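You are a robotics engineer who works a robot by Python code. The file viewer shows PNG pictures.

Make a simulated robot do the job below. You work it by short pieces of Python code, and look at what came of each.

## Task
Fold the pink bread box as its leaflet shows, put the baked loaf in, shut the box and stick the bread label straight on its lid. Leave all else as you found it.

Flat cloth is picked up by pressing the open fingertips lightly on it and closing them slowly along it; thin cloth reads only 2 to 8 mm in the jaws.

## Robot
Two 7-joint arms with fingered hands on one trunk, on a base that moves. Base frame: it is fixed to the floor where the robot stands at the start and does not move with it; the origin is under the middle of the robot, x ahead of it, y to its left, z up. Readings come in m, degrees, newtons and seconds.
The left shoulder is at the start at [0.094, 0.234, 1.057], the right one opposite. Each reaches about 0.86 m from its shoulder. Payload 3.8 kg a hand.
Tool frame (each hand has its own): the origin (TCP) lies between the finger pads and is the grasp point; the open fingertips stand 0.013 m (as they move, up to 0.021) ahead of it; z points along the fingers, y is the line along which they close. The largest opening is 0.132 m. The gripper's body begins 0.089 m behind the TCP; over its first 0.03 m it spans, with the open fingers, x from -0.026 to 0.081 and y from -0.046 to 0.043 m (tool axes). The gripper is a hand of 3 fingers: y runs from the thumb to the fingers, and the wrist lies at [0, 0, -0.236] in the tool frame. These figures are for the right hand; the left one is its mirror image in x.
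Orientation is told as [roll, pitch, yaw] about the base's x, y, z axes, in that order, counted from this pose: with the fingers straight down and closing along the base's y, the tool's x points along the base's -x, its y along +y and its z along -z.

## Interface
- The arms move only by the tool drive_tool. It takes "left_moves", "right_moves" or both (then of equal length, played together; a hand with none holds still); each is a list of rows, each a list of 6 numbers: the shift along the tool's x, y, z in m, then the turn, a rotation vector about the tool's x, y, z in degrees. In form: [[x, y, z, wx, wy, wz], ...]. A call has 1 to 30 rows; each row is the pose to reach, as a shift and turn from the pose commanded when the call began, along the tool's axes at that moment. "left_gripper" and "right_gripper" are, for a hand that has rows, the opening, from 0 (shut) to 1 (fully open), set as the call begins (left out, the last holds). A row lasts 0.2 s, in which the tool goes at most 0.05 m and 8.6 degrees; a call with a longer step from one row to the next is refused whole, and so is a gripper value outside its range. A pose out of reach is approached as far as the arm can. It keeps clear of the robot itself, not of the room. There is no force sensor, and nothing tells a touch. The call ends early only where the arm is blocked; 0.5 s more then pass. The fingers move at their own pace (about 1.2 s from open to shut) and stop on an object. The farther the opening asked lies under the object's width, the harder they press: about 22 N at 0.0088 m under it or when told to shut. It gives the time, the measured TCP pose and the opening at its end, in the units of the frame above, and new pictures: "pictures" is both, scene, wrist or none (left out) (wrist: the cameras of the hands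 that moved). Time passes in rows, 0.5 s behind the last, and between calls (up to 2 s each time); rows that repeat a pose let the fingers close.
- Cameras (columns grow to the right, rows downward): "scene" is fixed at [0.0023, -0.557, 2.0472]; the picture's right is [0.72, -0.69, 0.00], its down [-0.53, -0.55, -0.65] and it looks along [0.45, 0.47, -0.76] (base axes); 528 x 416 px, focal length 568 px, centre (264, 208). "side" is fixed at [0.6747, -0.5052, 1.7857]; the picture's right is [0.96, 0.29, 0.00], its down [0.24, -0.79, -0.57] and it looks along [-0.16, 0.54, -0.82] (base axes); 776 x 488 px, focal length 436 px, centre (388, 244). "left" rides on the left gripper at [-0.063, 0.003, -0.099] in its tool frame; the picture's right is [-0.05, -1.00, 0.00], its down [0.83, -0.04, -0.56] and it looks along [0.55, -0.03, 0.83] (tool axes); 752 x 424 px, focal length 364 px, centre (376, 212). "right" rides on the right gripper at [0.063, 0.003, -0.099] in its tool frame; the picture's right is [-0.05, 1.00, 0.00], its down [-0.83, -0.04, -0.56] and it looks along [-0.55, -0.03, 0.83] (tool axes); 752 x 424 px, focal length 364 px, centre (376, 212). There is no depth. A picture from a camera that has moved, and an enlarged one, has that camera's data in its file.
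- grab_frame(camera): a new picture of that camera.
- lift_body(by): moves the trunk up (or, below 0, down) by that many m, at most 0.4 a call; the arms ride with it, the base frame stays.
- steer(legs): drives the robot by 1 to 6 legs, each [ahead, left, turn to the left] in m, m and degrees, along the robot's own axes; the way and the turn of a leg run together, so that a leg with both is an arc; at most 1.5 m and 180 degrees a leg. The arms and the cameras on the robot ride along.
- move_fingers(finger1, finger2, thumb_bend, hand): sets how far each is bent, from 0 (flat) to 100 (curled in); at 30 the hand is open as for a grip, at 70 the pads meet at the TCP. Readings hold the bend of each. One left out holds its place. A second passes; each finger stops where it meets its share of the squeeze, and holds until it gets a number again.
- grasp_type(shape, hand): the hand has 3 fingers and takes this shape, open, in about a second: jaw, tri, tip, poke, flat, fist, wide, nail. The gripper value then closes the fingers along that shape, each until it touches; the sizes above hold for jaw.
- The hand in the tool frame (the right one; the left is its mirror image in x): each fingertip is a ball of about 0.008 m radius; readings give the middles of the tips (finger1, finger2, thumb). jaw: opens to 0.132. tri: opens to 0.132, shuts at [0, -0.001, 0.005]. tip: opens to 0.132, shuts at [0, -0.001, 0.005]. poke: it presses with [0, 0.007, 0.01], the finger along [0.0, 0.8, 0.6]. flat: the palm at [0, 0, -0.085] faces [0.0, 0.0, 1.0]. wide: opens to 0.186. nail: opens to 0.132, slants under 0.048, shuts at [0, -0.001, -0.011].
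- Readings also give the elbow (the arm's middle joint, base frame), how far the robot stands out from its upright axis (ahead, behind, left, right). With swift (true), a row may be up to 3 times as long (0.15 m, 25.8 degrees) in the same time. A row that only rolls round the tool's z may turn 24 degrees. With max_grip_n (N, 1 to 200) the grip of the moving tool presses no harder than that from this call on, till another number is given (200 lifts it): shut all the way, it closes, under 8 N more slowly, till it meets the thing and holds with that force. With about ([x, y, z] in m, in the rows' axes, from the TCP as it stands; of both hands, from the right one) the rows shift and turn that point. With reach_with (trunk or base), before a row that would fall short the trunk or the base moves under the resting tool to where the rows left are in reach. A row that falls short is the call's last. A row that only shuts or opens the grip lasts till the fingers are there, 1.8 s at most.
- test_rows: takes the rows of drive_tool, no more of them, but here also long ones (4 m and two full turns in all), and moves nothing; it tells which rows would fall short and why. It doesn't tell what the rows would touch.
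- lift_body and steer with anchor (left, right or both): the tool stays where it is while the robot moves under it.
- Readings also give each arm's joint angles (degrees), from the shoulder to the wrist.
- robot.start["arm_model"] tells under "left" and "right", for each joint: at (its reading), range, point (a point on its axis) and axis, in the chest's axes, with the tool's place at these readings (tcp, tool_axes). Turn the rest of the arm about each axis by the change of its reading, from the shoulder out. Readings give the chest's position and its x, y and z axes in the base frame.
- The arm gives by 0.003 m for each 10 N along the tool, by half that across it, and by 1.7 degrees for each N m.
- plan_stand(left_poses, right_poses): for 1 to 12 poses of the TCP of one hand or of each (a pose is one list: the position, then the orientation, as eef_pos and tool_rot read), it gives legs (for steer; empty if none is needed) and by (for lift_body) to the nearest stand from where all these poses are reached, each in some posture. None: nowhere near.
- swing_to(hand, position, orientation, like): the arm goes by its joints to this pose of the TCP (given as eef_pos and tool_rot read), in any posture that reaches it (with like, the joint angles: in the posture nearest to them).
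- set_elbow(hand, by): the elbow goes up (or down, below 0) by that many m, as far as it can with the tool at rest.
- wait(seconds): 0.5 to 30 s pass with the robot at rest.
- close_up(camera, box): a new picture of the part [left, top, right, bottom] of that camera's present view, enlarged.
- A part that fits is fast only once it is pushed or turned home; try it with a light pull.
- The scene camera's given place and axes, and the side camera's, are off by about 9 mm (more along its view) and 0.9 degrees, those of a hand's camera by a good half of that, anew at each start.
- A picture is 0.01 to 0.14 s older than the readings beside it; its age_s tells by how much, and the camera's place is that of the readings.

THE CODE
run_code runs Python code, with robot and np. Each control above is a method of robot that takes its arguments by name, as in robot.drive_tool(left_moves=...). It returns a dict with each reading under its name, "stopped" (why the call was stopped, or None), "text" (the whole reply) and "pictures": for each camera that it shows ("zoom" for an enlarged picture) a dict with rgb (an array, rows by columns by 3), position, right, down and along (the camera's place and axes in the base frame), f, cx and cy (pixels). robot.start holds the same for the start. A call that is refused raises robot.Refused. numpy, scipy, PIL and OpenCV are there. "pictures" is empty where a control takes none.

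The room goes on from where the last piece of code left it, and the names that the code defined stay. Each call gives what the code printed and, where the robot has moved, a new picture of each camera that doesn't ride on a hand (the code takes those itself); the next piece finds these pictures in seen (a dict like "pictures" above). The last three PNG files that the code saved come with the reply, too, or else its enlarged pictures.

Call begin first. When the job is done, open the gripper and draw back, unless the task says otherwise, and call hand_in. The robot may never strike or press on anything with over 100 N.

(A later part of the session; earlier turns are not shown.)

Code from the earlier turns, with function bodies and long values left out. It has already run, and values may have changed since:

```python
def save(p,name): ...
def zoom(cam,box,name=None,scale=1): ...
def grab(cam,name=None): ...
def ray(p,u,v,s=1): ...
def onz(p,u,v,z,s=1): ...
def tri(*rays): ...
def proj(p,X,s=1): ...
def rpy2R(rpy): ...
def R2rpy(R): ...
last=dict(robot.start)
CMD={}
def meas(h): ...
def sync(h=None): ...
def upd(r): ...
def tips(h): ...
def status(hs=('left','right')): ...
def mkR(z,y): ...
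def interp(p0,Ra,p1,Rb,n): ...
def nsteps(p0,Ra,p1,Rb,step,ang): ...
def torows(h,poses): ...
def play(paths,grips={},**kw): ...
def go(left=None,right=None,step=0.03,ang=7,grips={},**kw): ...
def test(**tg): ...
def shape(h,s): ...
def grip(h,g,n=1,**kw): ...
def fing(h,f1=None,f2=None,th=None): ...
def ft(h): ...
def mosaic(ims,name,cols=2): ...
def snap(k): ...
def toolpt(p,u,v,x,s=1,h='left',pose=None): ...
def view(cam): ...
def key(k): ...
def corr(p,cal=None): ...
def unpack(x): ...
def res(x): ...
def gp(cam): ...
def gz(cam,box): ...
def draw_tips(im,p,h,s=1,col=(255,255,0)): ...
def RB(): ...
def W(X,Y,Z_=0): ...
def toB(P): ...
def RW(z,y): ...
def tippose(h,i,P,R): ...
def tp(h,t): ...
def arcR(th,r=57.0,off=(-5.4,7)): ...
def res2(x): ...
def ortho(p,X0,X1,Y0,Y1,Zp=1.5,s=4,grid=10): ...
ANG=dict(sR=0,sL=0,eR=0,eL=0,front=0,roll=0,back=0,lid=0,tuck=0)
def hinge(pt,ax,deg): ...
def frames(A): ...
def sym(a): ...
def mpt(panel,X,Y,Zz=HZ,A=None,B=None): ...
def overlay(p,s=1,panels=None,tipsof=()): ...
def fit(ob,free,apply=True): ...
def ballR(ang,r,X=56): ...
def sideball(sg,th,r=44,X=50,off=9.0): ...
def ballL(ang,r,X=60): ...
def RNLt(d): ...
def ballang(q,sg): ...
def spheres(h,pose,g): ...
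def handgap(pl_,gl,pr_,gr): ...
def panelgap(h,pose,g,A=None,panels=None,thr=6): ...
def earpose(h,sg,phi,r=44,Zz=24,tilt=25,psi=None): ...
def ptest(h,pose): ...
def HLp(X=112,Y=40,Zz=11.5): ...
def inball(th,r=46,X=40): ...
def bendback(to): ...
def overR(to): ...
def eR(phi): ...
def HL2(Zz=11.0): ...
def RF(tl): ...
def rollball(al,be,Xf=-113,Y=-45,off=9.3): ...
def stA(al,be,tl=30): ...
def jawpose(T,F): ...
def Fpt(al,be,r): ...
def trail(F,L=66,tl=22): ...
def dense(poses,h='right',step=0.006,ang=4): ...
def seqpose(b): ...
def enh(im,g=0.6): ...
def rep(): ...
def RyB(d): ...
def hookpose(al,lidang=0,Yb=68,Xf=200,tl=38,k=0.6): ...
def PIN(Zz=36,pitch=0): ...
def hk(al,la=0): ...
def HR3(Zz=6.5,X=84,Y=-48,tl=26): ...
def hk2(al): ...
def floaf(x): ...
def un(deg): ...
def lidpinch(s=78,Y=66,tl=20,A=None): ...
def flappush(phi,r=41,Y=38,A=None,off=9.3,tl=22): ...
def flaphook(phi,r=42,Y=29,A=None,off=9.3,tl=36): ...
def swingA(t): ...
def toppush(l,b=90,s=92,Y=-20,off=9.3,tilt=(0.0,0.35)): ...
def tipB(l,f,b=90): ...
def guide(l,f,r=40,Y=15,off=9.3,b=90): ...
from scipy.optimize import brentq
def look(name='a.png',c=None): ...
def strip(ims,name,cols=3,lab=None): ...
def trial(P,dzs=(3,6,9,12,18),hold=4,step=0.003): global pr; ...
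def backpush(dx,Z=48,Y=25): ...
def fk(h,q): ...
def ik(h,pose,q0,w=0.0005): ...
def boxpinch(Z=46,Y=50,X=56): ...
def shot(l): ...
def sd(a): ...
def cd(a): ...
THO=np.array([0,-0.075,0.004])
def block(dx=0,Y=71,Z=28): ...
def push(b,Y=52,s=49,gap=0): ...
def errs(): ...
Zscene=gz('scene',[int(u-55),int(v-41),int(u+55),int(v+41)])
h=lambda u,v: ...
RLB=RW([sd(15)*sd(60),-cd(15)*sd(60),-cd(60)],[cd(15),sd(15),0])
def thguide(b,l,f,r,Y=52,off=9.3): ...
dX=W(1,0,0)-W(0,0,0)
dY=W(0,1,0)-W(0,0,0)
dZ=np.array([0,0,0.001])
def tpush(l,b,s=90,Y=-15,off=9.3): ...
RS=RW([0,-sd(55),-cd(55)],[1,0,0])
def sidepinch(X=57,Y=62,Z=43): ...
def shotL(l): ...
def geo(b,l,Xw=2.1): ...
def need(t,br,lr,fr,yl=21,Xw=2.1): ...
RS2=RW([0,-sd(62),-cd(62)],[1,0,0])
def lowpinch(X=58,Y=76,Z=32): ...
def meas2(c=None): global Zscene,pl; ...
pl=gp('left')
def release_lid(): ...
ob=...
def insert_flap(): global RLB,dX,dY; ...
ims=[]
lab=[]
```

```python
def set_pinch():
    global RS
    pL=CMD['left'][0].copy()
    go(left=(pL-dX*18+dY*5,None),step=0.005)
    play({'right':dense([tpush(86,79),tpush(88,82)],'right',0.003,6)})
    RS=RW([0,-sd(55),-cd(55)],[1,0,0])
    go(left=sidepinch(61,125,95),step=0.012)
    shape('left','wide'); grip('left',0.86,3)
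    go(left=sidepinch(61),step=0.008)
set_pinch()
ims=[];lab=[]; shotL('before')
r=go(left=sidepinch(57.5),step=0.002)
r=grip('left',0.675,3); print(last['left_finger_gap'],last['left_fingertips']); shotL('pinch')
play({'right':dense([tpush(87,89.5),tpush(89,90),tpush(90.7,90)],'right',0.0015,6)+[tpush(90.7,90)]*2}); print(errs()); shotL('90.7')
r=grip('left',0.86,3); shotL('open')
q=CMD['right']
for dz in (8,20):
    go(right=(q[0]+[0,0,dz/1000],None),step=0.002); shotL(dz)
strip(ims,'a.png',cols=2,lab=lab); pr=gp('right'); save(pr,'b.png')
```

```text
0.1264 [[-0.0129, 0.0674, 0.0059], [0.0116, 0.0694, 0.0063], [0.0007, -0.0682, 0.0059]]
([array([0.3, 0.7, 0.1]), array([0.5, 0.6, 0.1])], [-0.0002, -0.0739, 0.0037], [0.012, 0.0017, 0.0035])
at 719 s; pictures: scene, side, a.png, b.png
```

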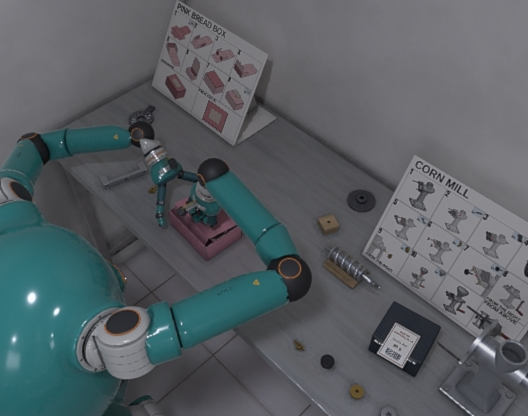

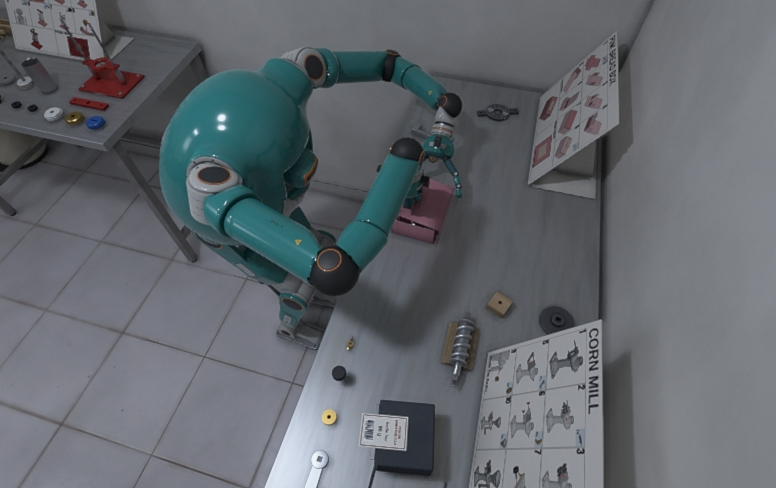

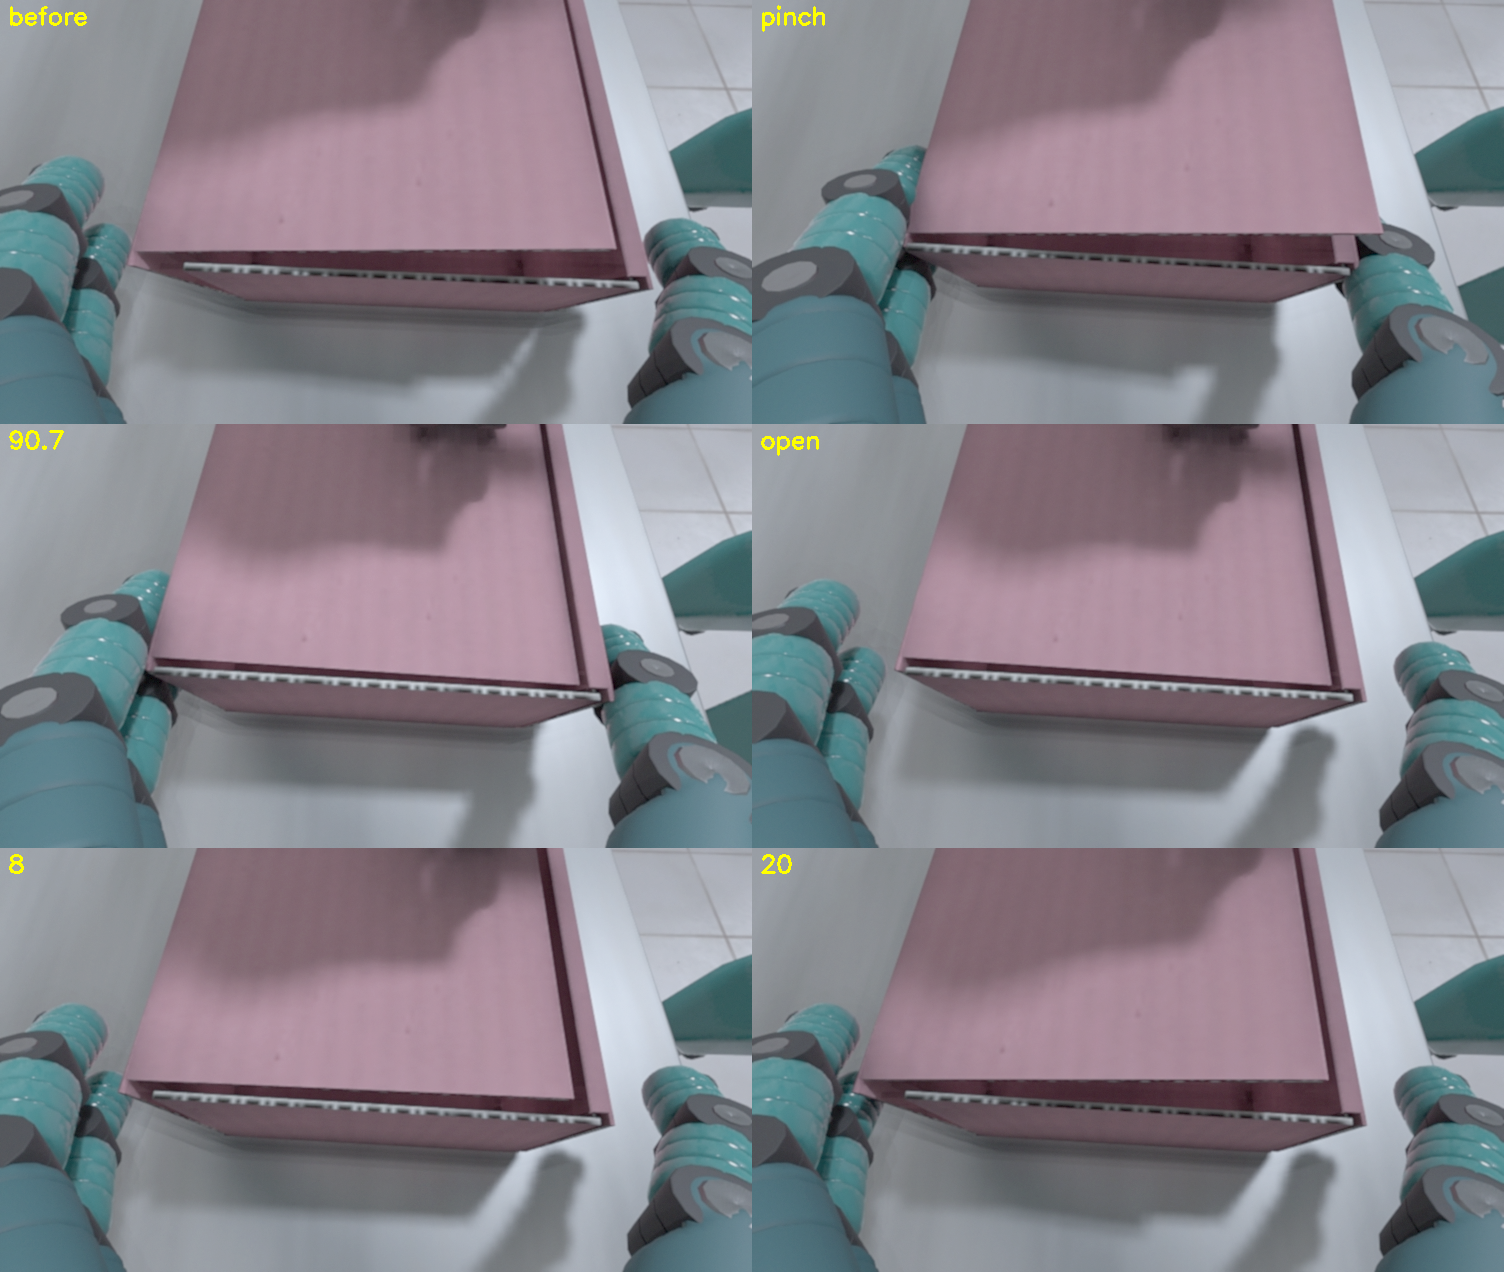

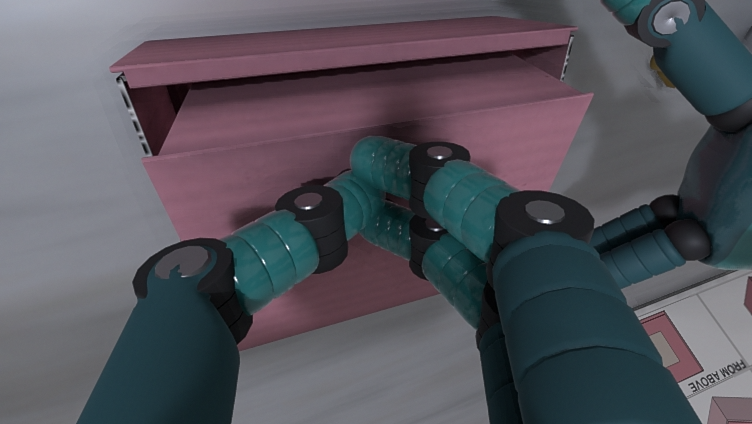

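```python
ims=[];lab=[]
r=grip('left',0.97,3)
P=[tpush(88,78,off=14),tpush(82,76,off=12),tpush(77,73,off=14),tpush(76,73,off=32)]
for q in P:
    play({'right':dense([q],step=0.004)}); shotL('up')
strip(ims,'c.png',cols=2,lab=lab); meas2()
```

```text
at 725 s; pictures: scene, side, c.png, a.png, b.png
```

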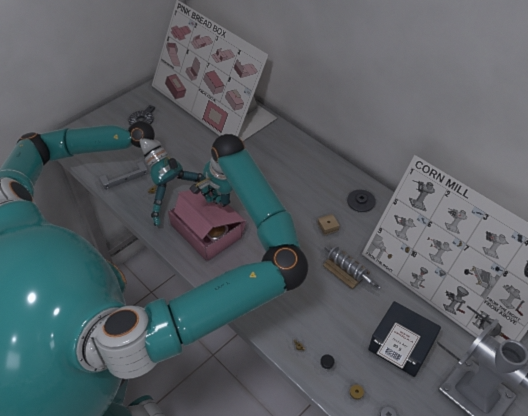

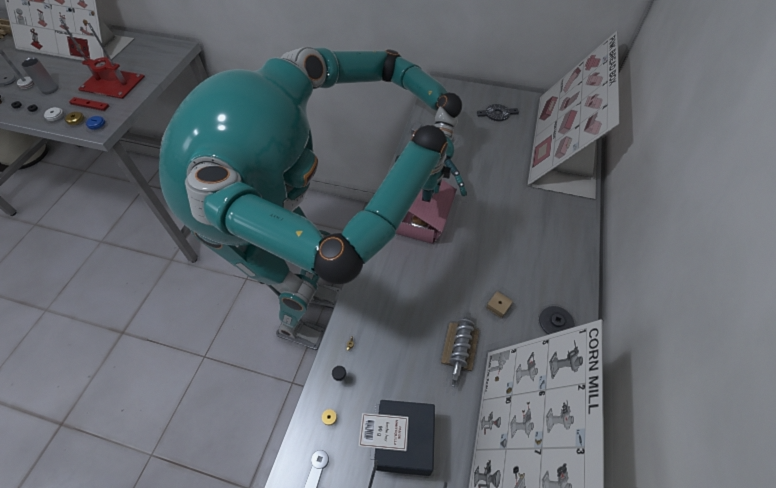

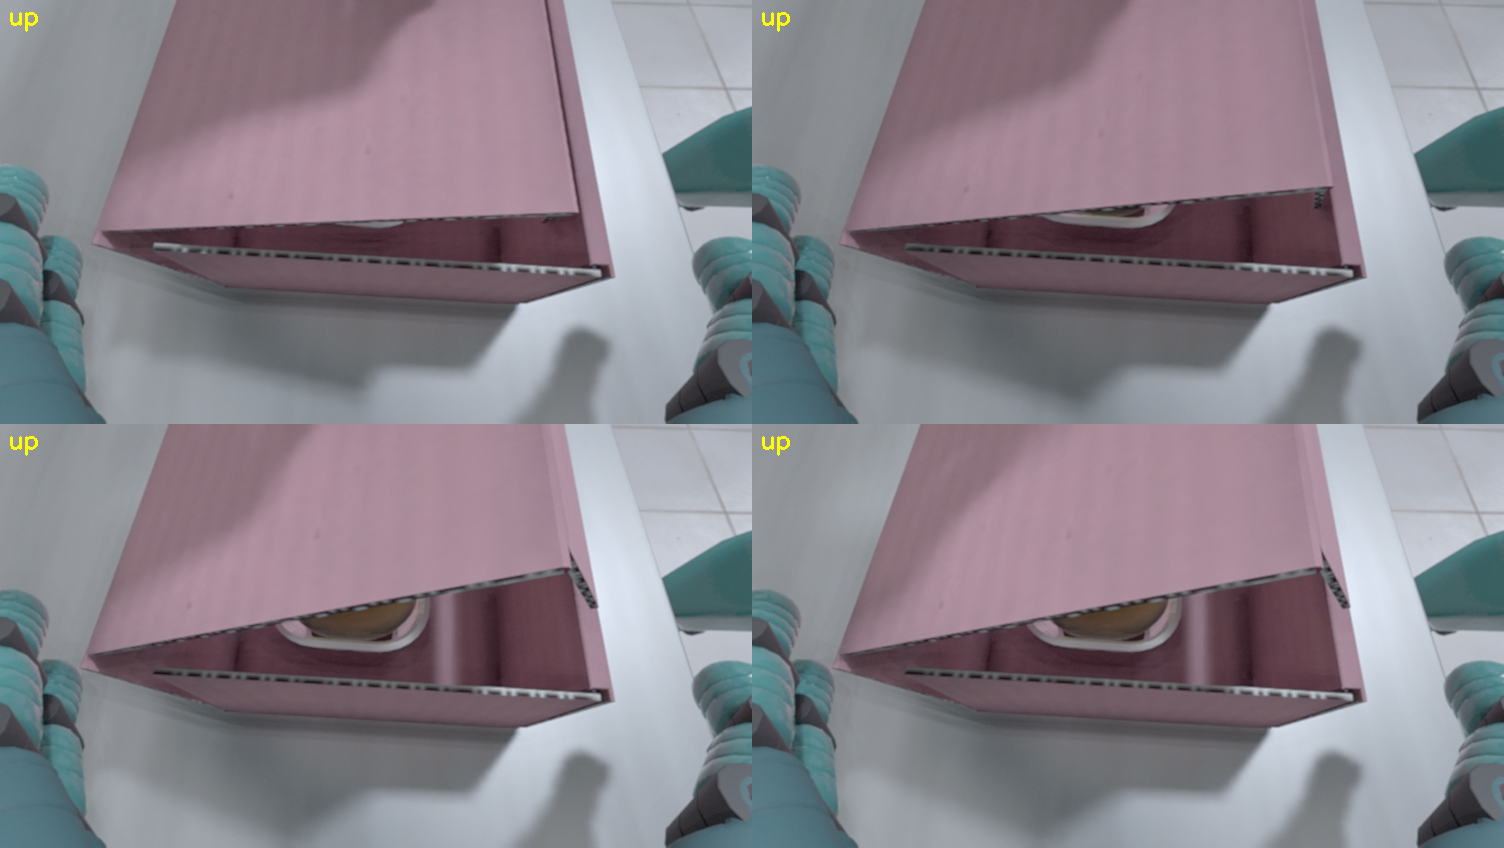

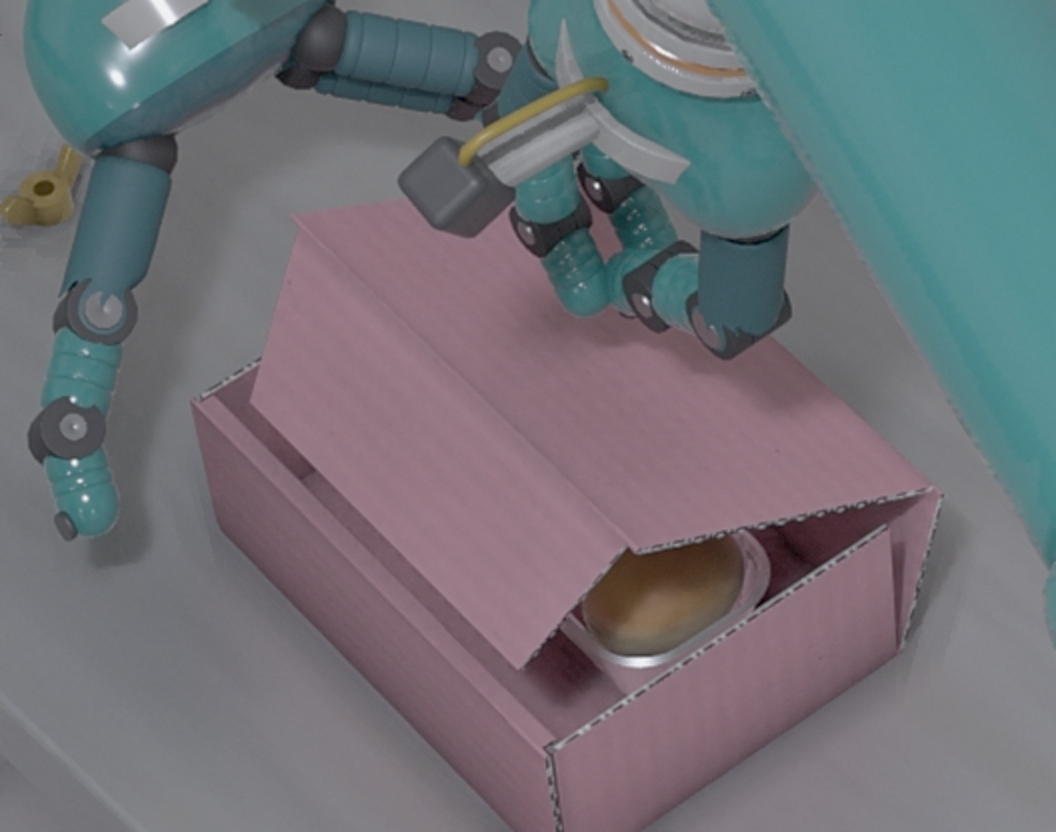

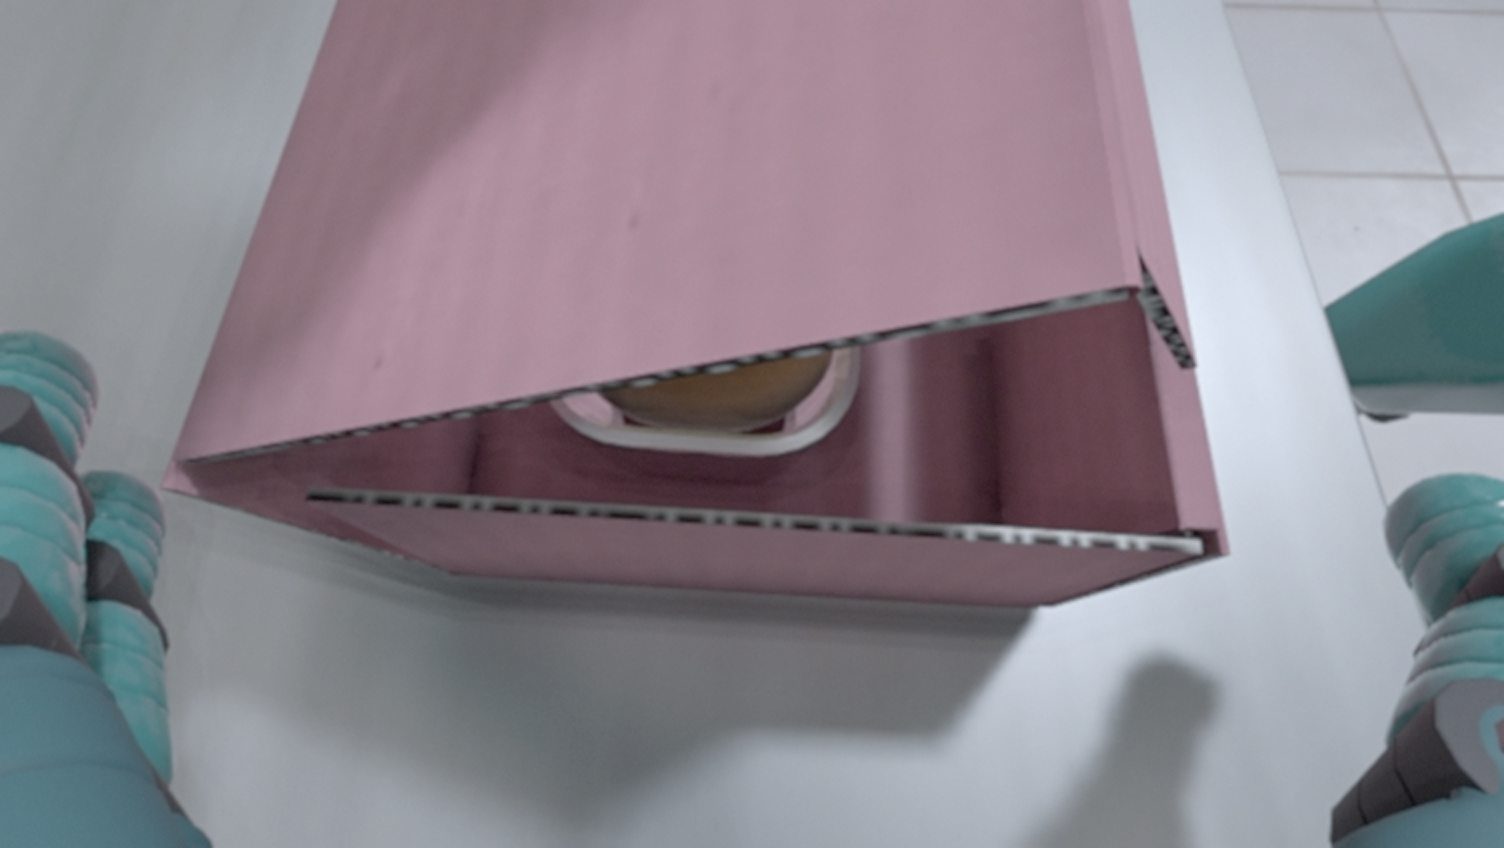

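```python
ob=[(Zscene,('lid',286,77.5),h(291,216)),(Zscene,('lid',286,-77.5),h(636,552)),(Zscene,('lid',174,-77.5),h(932,490)),(Zscene,('back',174,-81),h(942,495)),
(Zscene,('tuck',337,61.3),h(251,403)),(Zscene,('tuck',337,-61.3),h(522,668)),(Zscene,('front',-62.5,82),h(191,402)),(Zscene,('back',114.5,-81),h(903,645)),
(pl,('back',174,81),h(165,487)),(pl,('back',114.5,81),h(452,572)),(pl,('front',-62.5,82),h(1227,554)),(pl,('tuck',337,61.3),h(1188,365))]
fit(ob,['x','y','yaw','back','lid','tuck'])
def cam_flap(l):
    global RS2
    RS2=RW([0,-sd(62),-cd(62)],[1,0,0])
    go(left=lowpinch(56.5),step=0.005)
    for g in (0.76,0.70,0.655): grip('left',g,3)
    P=[tpush(77,89,off=22),tpush(77,89),tpush(80,90),tpush(83,90),tpush(l,90)]
    play({'right':dense(P[:1],step=0.01)}); play({'right':dense(P[1:],step=0.002)}); status()
cam_flap(86.8); meas2(W(30,0,60))
```

```text
{'x': 474.8, 'y': 248.4, 'yaw': -2.2, 'back': 73.7, 'lid': 77.5, 'tuck': 83.2} res mm [-0.3  0.3  0.2 -0.2  0.1 -0.9 -0.4 -0.2  1.  -0.1  0.1  0.4  1.1 -1.  -0.5  1.7  0.1  0.4  0.3  0.4 -0.  -0.1  0.7  0.1]
left [0.5344 0.3228 0.8533] [-0.1, -61.6, -92.5] err mm [0.3 0.6 0.8] deg 0.6 gap 0.1221 [33.0, 33.0, 33.0] q [51.3, 62.6, -24.6, 103.2, -60.9, 63.5, -154.7]
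right [0.5109 0.2291 0.8997] [19.5, 0.0, -1.9] err mm [-0.3  0.8  1.6] deg 0.3 gap 0.0 [73.0, 72.0, 72.0] q [106.7, 48.3, -66.0, 109.1, 93.1, -76.0, -4.1]
at 736 s; pictures: scene, side, a.png, b.png
```

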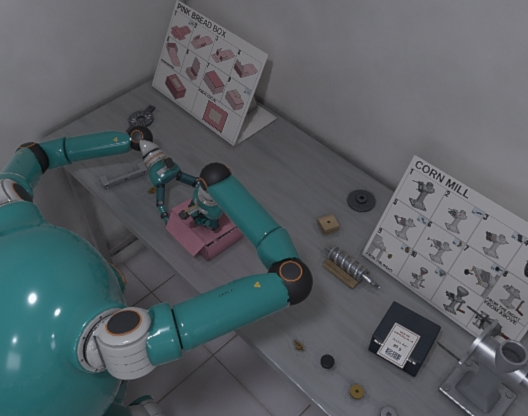

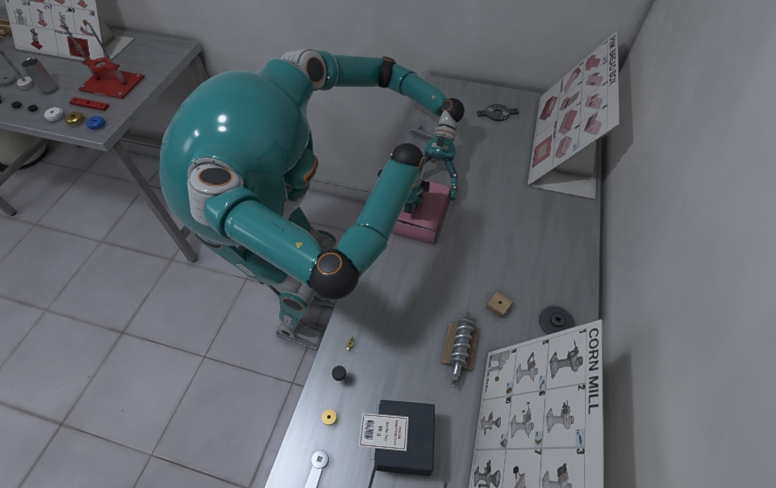

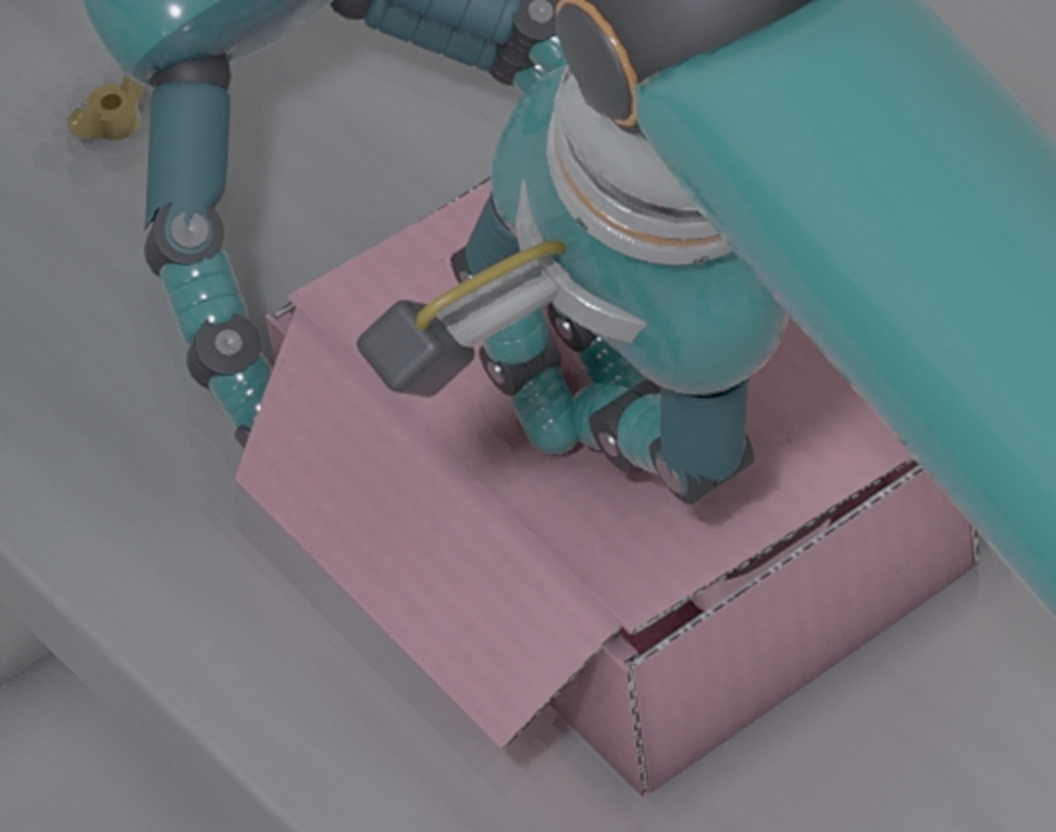

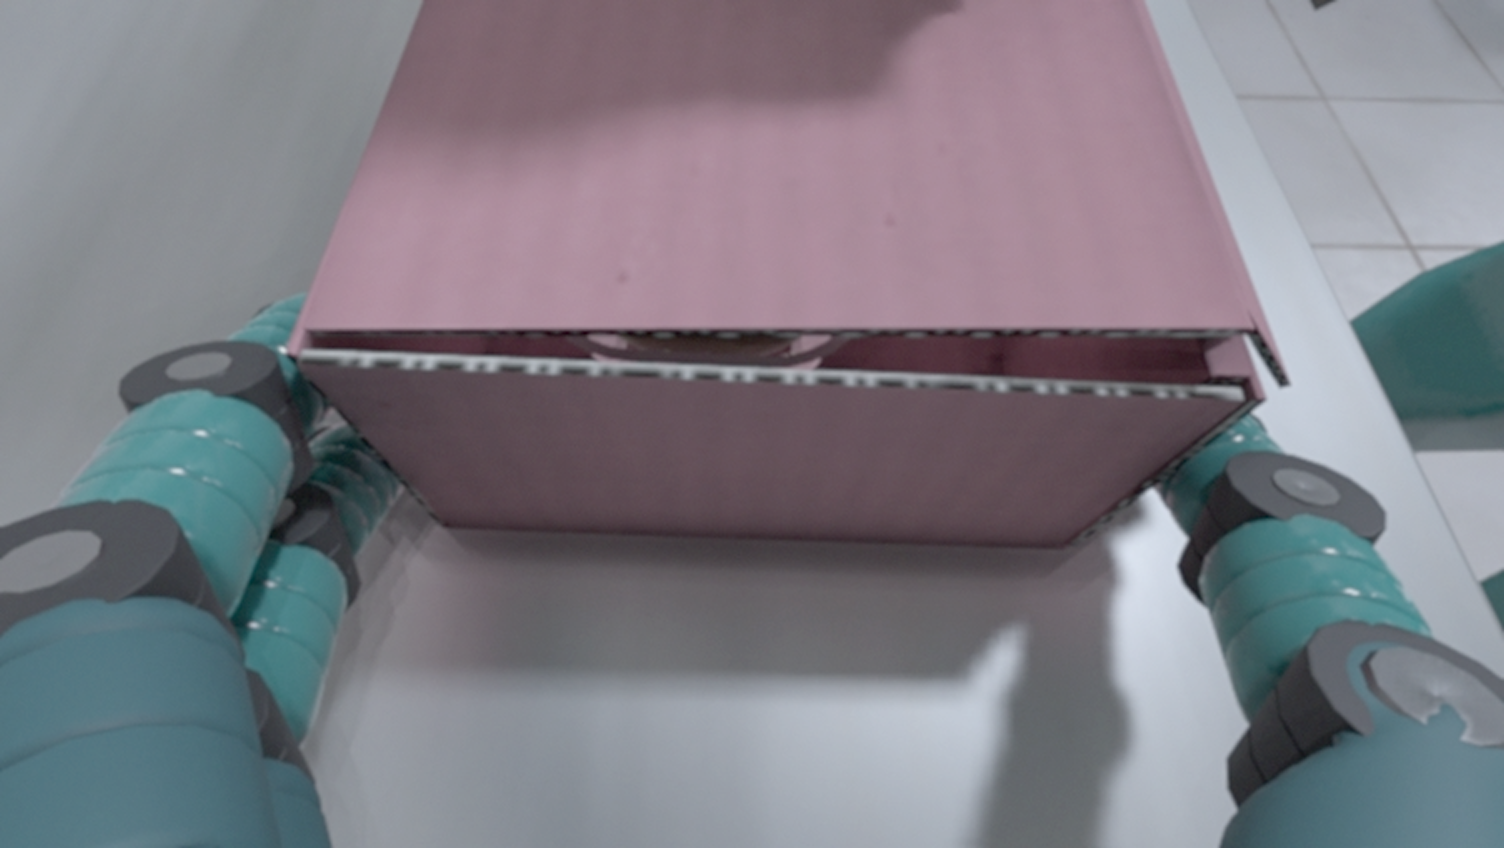

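```python
ob=[(Zscene,('lid',286,77.5),h(289,297)),(Zscene,('lid',286,-77.5),h(631,631)),
(Zscene,('tuck',337,61.3),h(235,479)),(Zscene,('tuck',337,-61.3),h(505,746)),(Zscene,('front',-62.5,82),h(266,318)),(Zscene,('back',114.5,-81),h(976,566)),(Zscene,('front',-4,-82),h(644,793)),
(pl,('back',174,81),h(290,354)),(pl,('back',114.5,81),h(445,524)),(pl,('front',-62.5,82),h(1264,398)),(pl,('lid',286,77.5),h(1254,332)),(pl,('tuck',337,61.3),h(1286,384))]
fit(ob,['x','y','yaw','back','lid','tuck'])
q=CMD['right']; go(right=(q[0]-dZ*1.6,None),step=0.001); status(); meas2(W(30,0,60))
```

```text
{'x': 476.6, 'y': 246.4, 'yaw': -2.0, 'back': 91.0, 'lid': 85.6, 'tuck': 49.2} res mm [ 1.2 -0.6  0.6  0.1  1.3 -0.6 -0.6  0.2  1.4 -1.3  0.5 -0.5  0.8  0.9  1.6 -0.2  1.7  0.4  0.9  0.8  0.2  0.6  0.7  1.1]
left [0.5342 0.3227 0.8533] [-0.1, -61.6, -92.5] err mm [0.1 0.5 0.8] deg 0.6 gap 0.1222 [33.0, 33.0, 33.0] q [51.2, 62.6, -24.6, 103.2, -60.9, 63.5, -154.7]
right [0.5121 0.2286 0.8977] [19.5, 0.0, -1.9] err mm [0.9 0.3 1.2] deg 0.3 gap 0.0 [73.0, 72.0, 73.0] q [106.6, 48.3, -66.1, 109.1, 92.9, -75.9, -4.1]
at 737 s; pictures: scene, side, a.png, b.png
```

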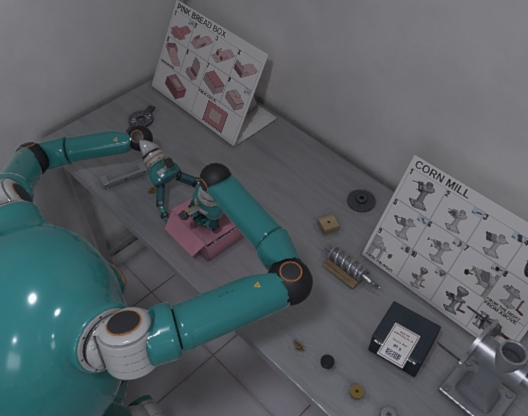

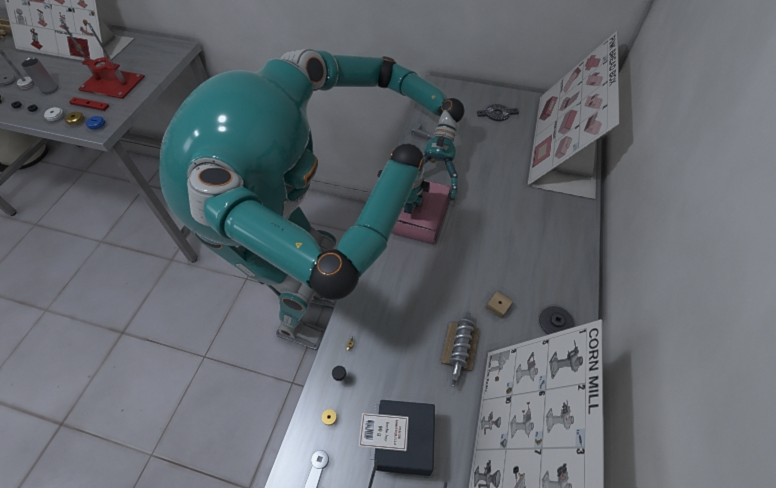

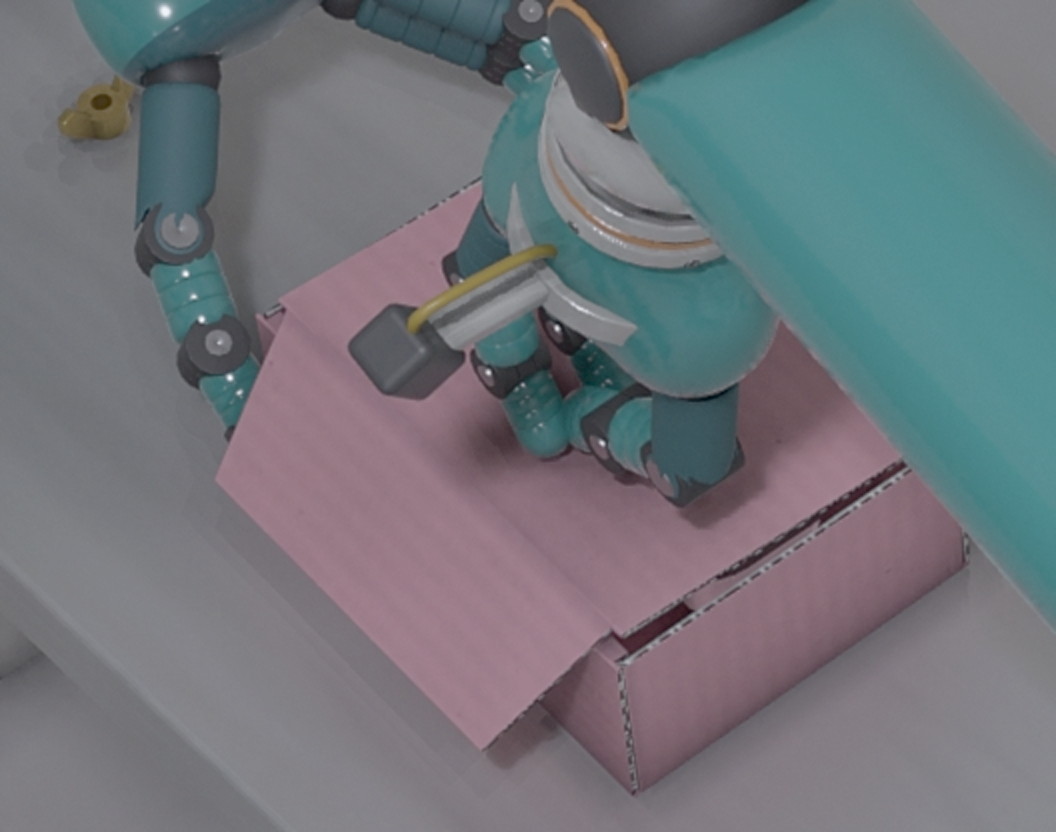

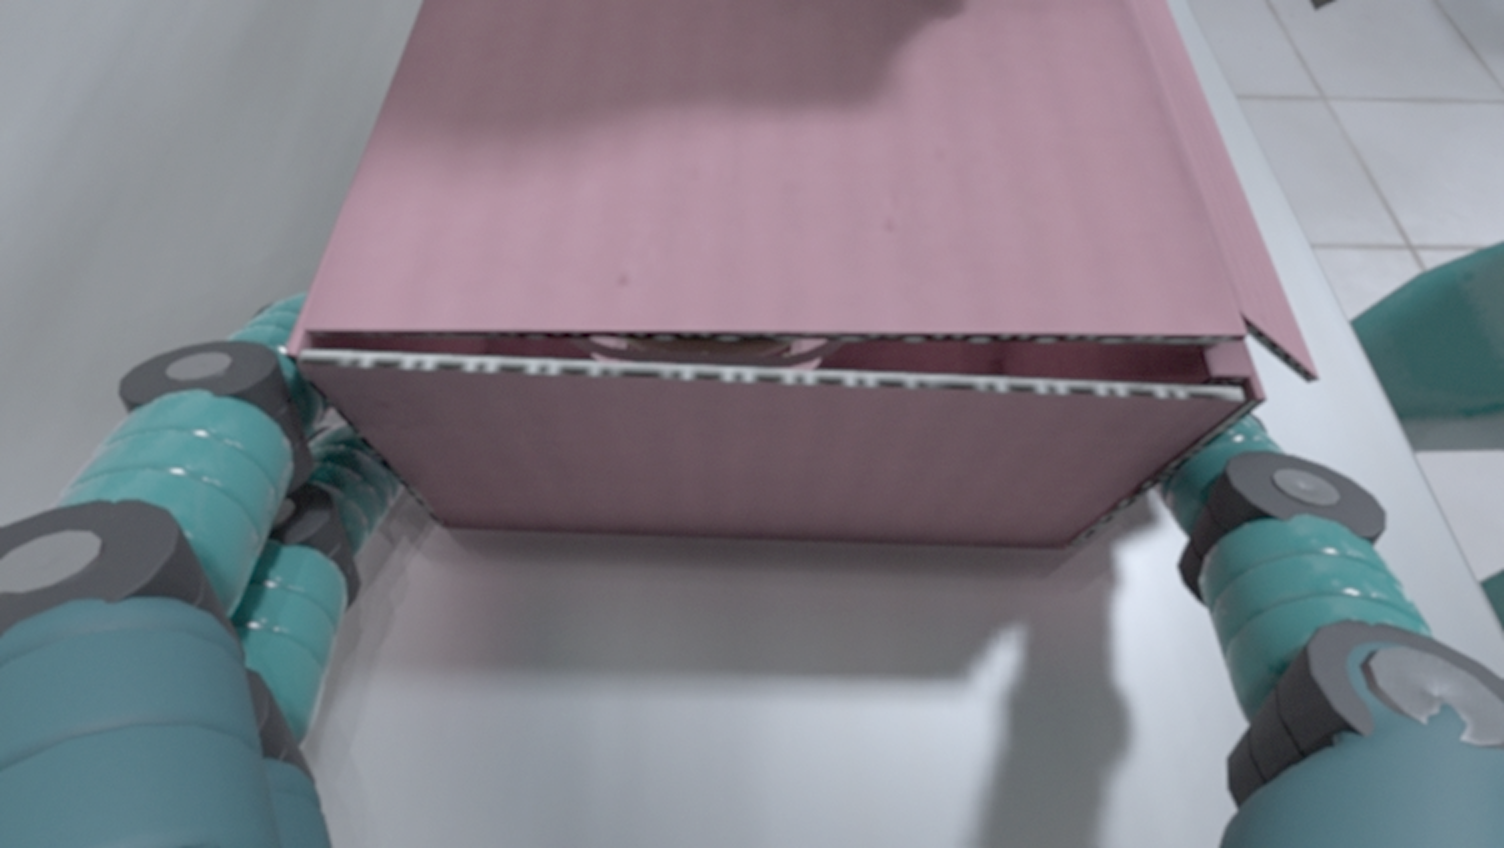

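```python
ob=[(Zscene,('lid',286,77.5),h(279,300)),(Zscene,('lid',286,-77.5),h(621,635)),
(Zscene,('tuck',337,61.3),h(215,480)),(Zscene,('tuck',337,-61.3),h(484,750)),(Zscene,('front',-62.5,82),h(256,318)),(Zscene,('back',114.5,-81),h(967,566)),(Zscene,('front',-4,-82),h(635,793)),
(pl,('back',174,81),h(290,354)),(pl,('back',114.5,81),h(445,524)),(pl,('front',-62.5,82),h(1264,398)),(pl,('lid',286,77.5),h(1245,338)),(pl,('tuck',337,61.3),h(1314,378))]
fit(ob,['x','y','yaw','back','lid','tuck'])
release_lid(); meas2()
```

```text
{'x': 476.6, 'y': 246.3, 'yaw': -2.0, 'back': 91.1, 'lid': 86.3, 'tuck': 43.1} res mm [ 1.4 -0.4  0.7  0.   1.1 -0.4 -0.6 -0.2  1.5 -1.3  0.3 -0.4  0.6  0.9  1.6 -0.2  1.6  0.3  0.8  0.8  0.4  0.7  0.6  1.2]
at 743 s; pictures: scene, side, a.png, b.png
```

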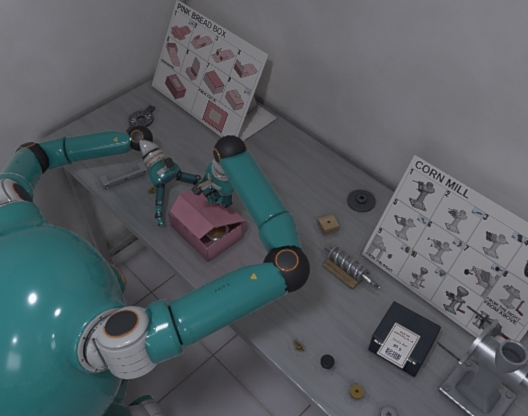

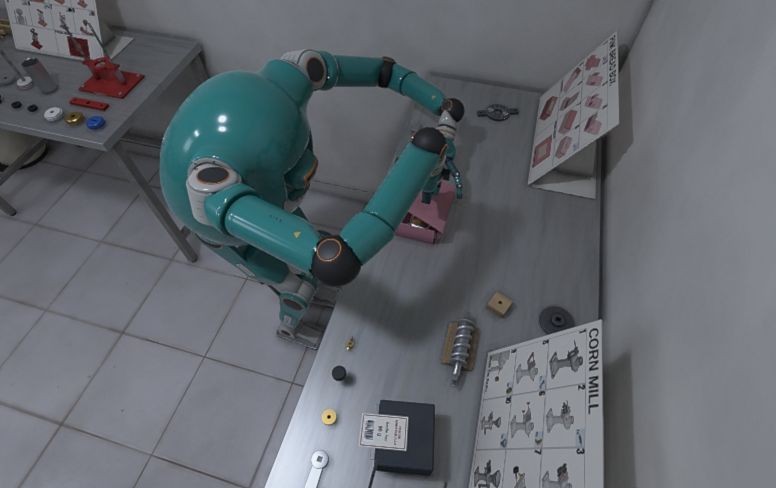

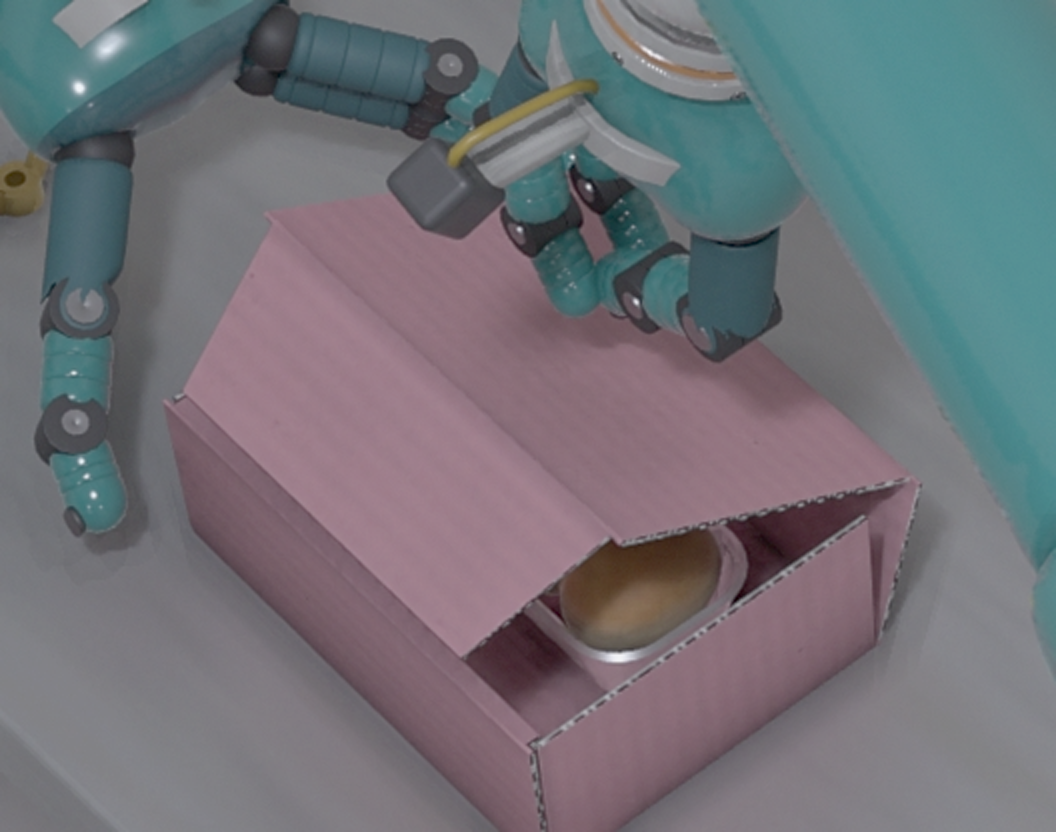

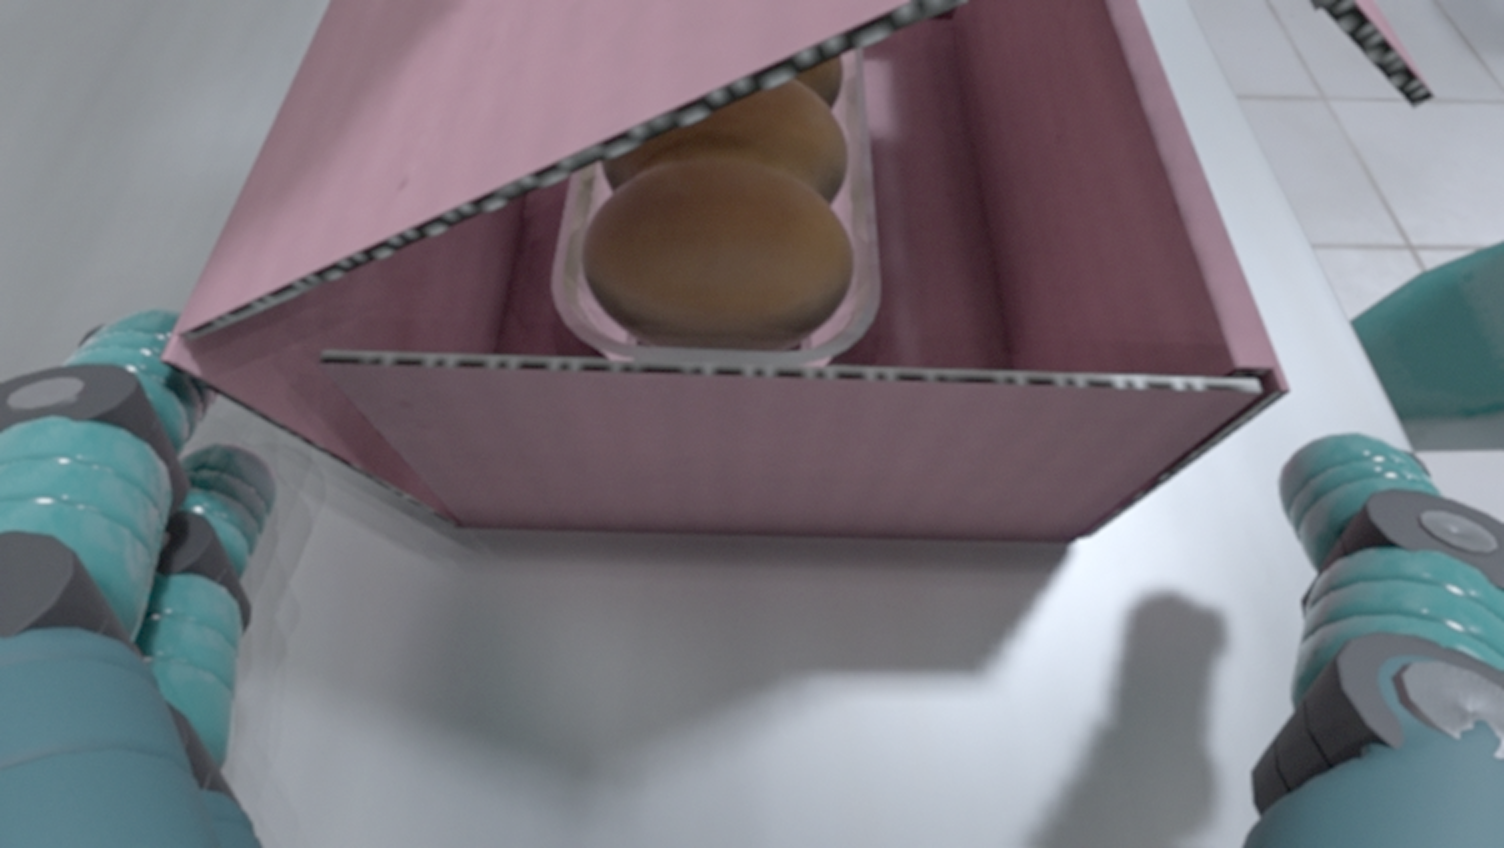

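```python
ob=[(Zscene,('lid',286,77.5),h(264,213)),(Zscene,('lid',286,-77.5),h(619,545)),(Zscene,('lid',174,-77.5),h(909,481)),(Zscene,('back',174,-81),h(919,485)),
(Zscene,('tuck',337,61.3),h(184,394)),(Zscene,('tuck',337,-61.3),h(463,658)),(Zscene,('front',-62.5,82),h(163,403)),(Zscene,('back',114.5,-81),h(880,635)),
(pl,('back',174,81),h(165,357)),(pl,('back',114.5,81),h(458,524)),(pl,('front',-62.5,82),h(1286,390)),(pl,('tuck',337,61.3),h(1424,101))]
fit(ob,['x','y','yaw','back','lid','tuck'])
print(tipB(ANG['lid'],ANG['tuck'],ANG['back']))
```

```text
{'x': 475.3, 'y': 245.1, 'yaw': -1.3, 'back': 73.6, 'lid': 77.4, 'tuck': 61.8} res mm [ 0.5  0.1  0.4 -0.4  0.7 -1.3  0.2 -0.4  0.8 -0.4 -0.3  0.2  2.3 -1.7  0.2  1.8  2.1  0.4  1.6  0.6  0.1  0.7  1.   1.4]
[-9.6007  0.     84.349 ]
at 743 s; pictures: none, as the robot has not moved
```

```python
dX=W(1,0,0)-W(0,0,0); dY=W(0,1,0)-W(0,0,0)
RLB=RW([sd(15)*sd(60),-cd(15)*sd(60),-cd(60)],[cd(15),sd(15),0])
def thumb(X,Z,Y=50): return tippose('left',THO,W(X,Y,Z),RLB)
go(left=(CMD['left'][0]+dY*45+dZ*15,None),step=0.01)
shape('left','jaw'); grip('left',1.0,20)
LP=[thumb(-18,104,100),thumb(-16,103)]
for q in dense(LP,'left',0.015,6): print(panelgap('left',q,1.0,thr=3),end=' ')
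play({'left':dense(LP,'left',0.01,6)})
ims=[];lab=[]
for X,Z in ((-7,97),(2,92),(7,87)):
    play({'left':dense([thumb(X,Z)],'left',0.002,6)}); shotL((X,Z))
strip(ims,'c.png',cols=2,lab=lab); meas2()
```

```text
{} {} {} {} {} {} {} {}
at 757 s; pictures: scene, side, c.png, a.png, b.png
```

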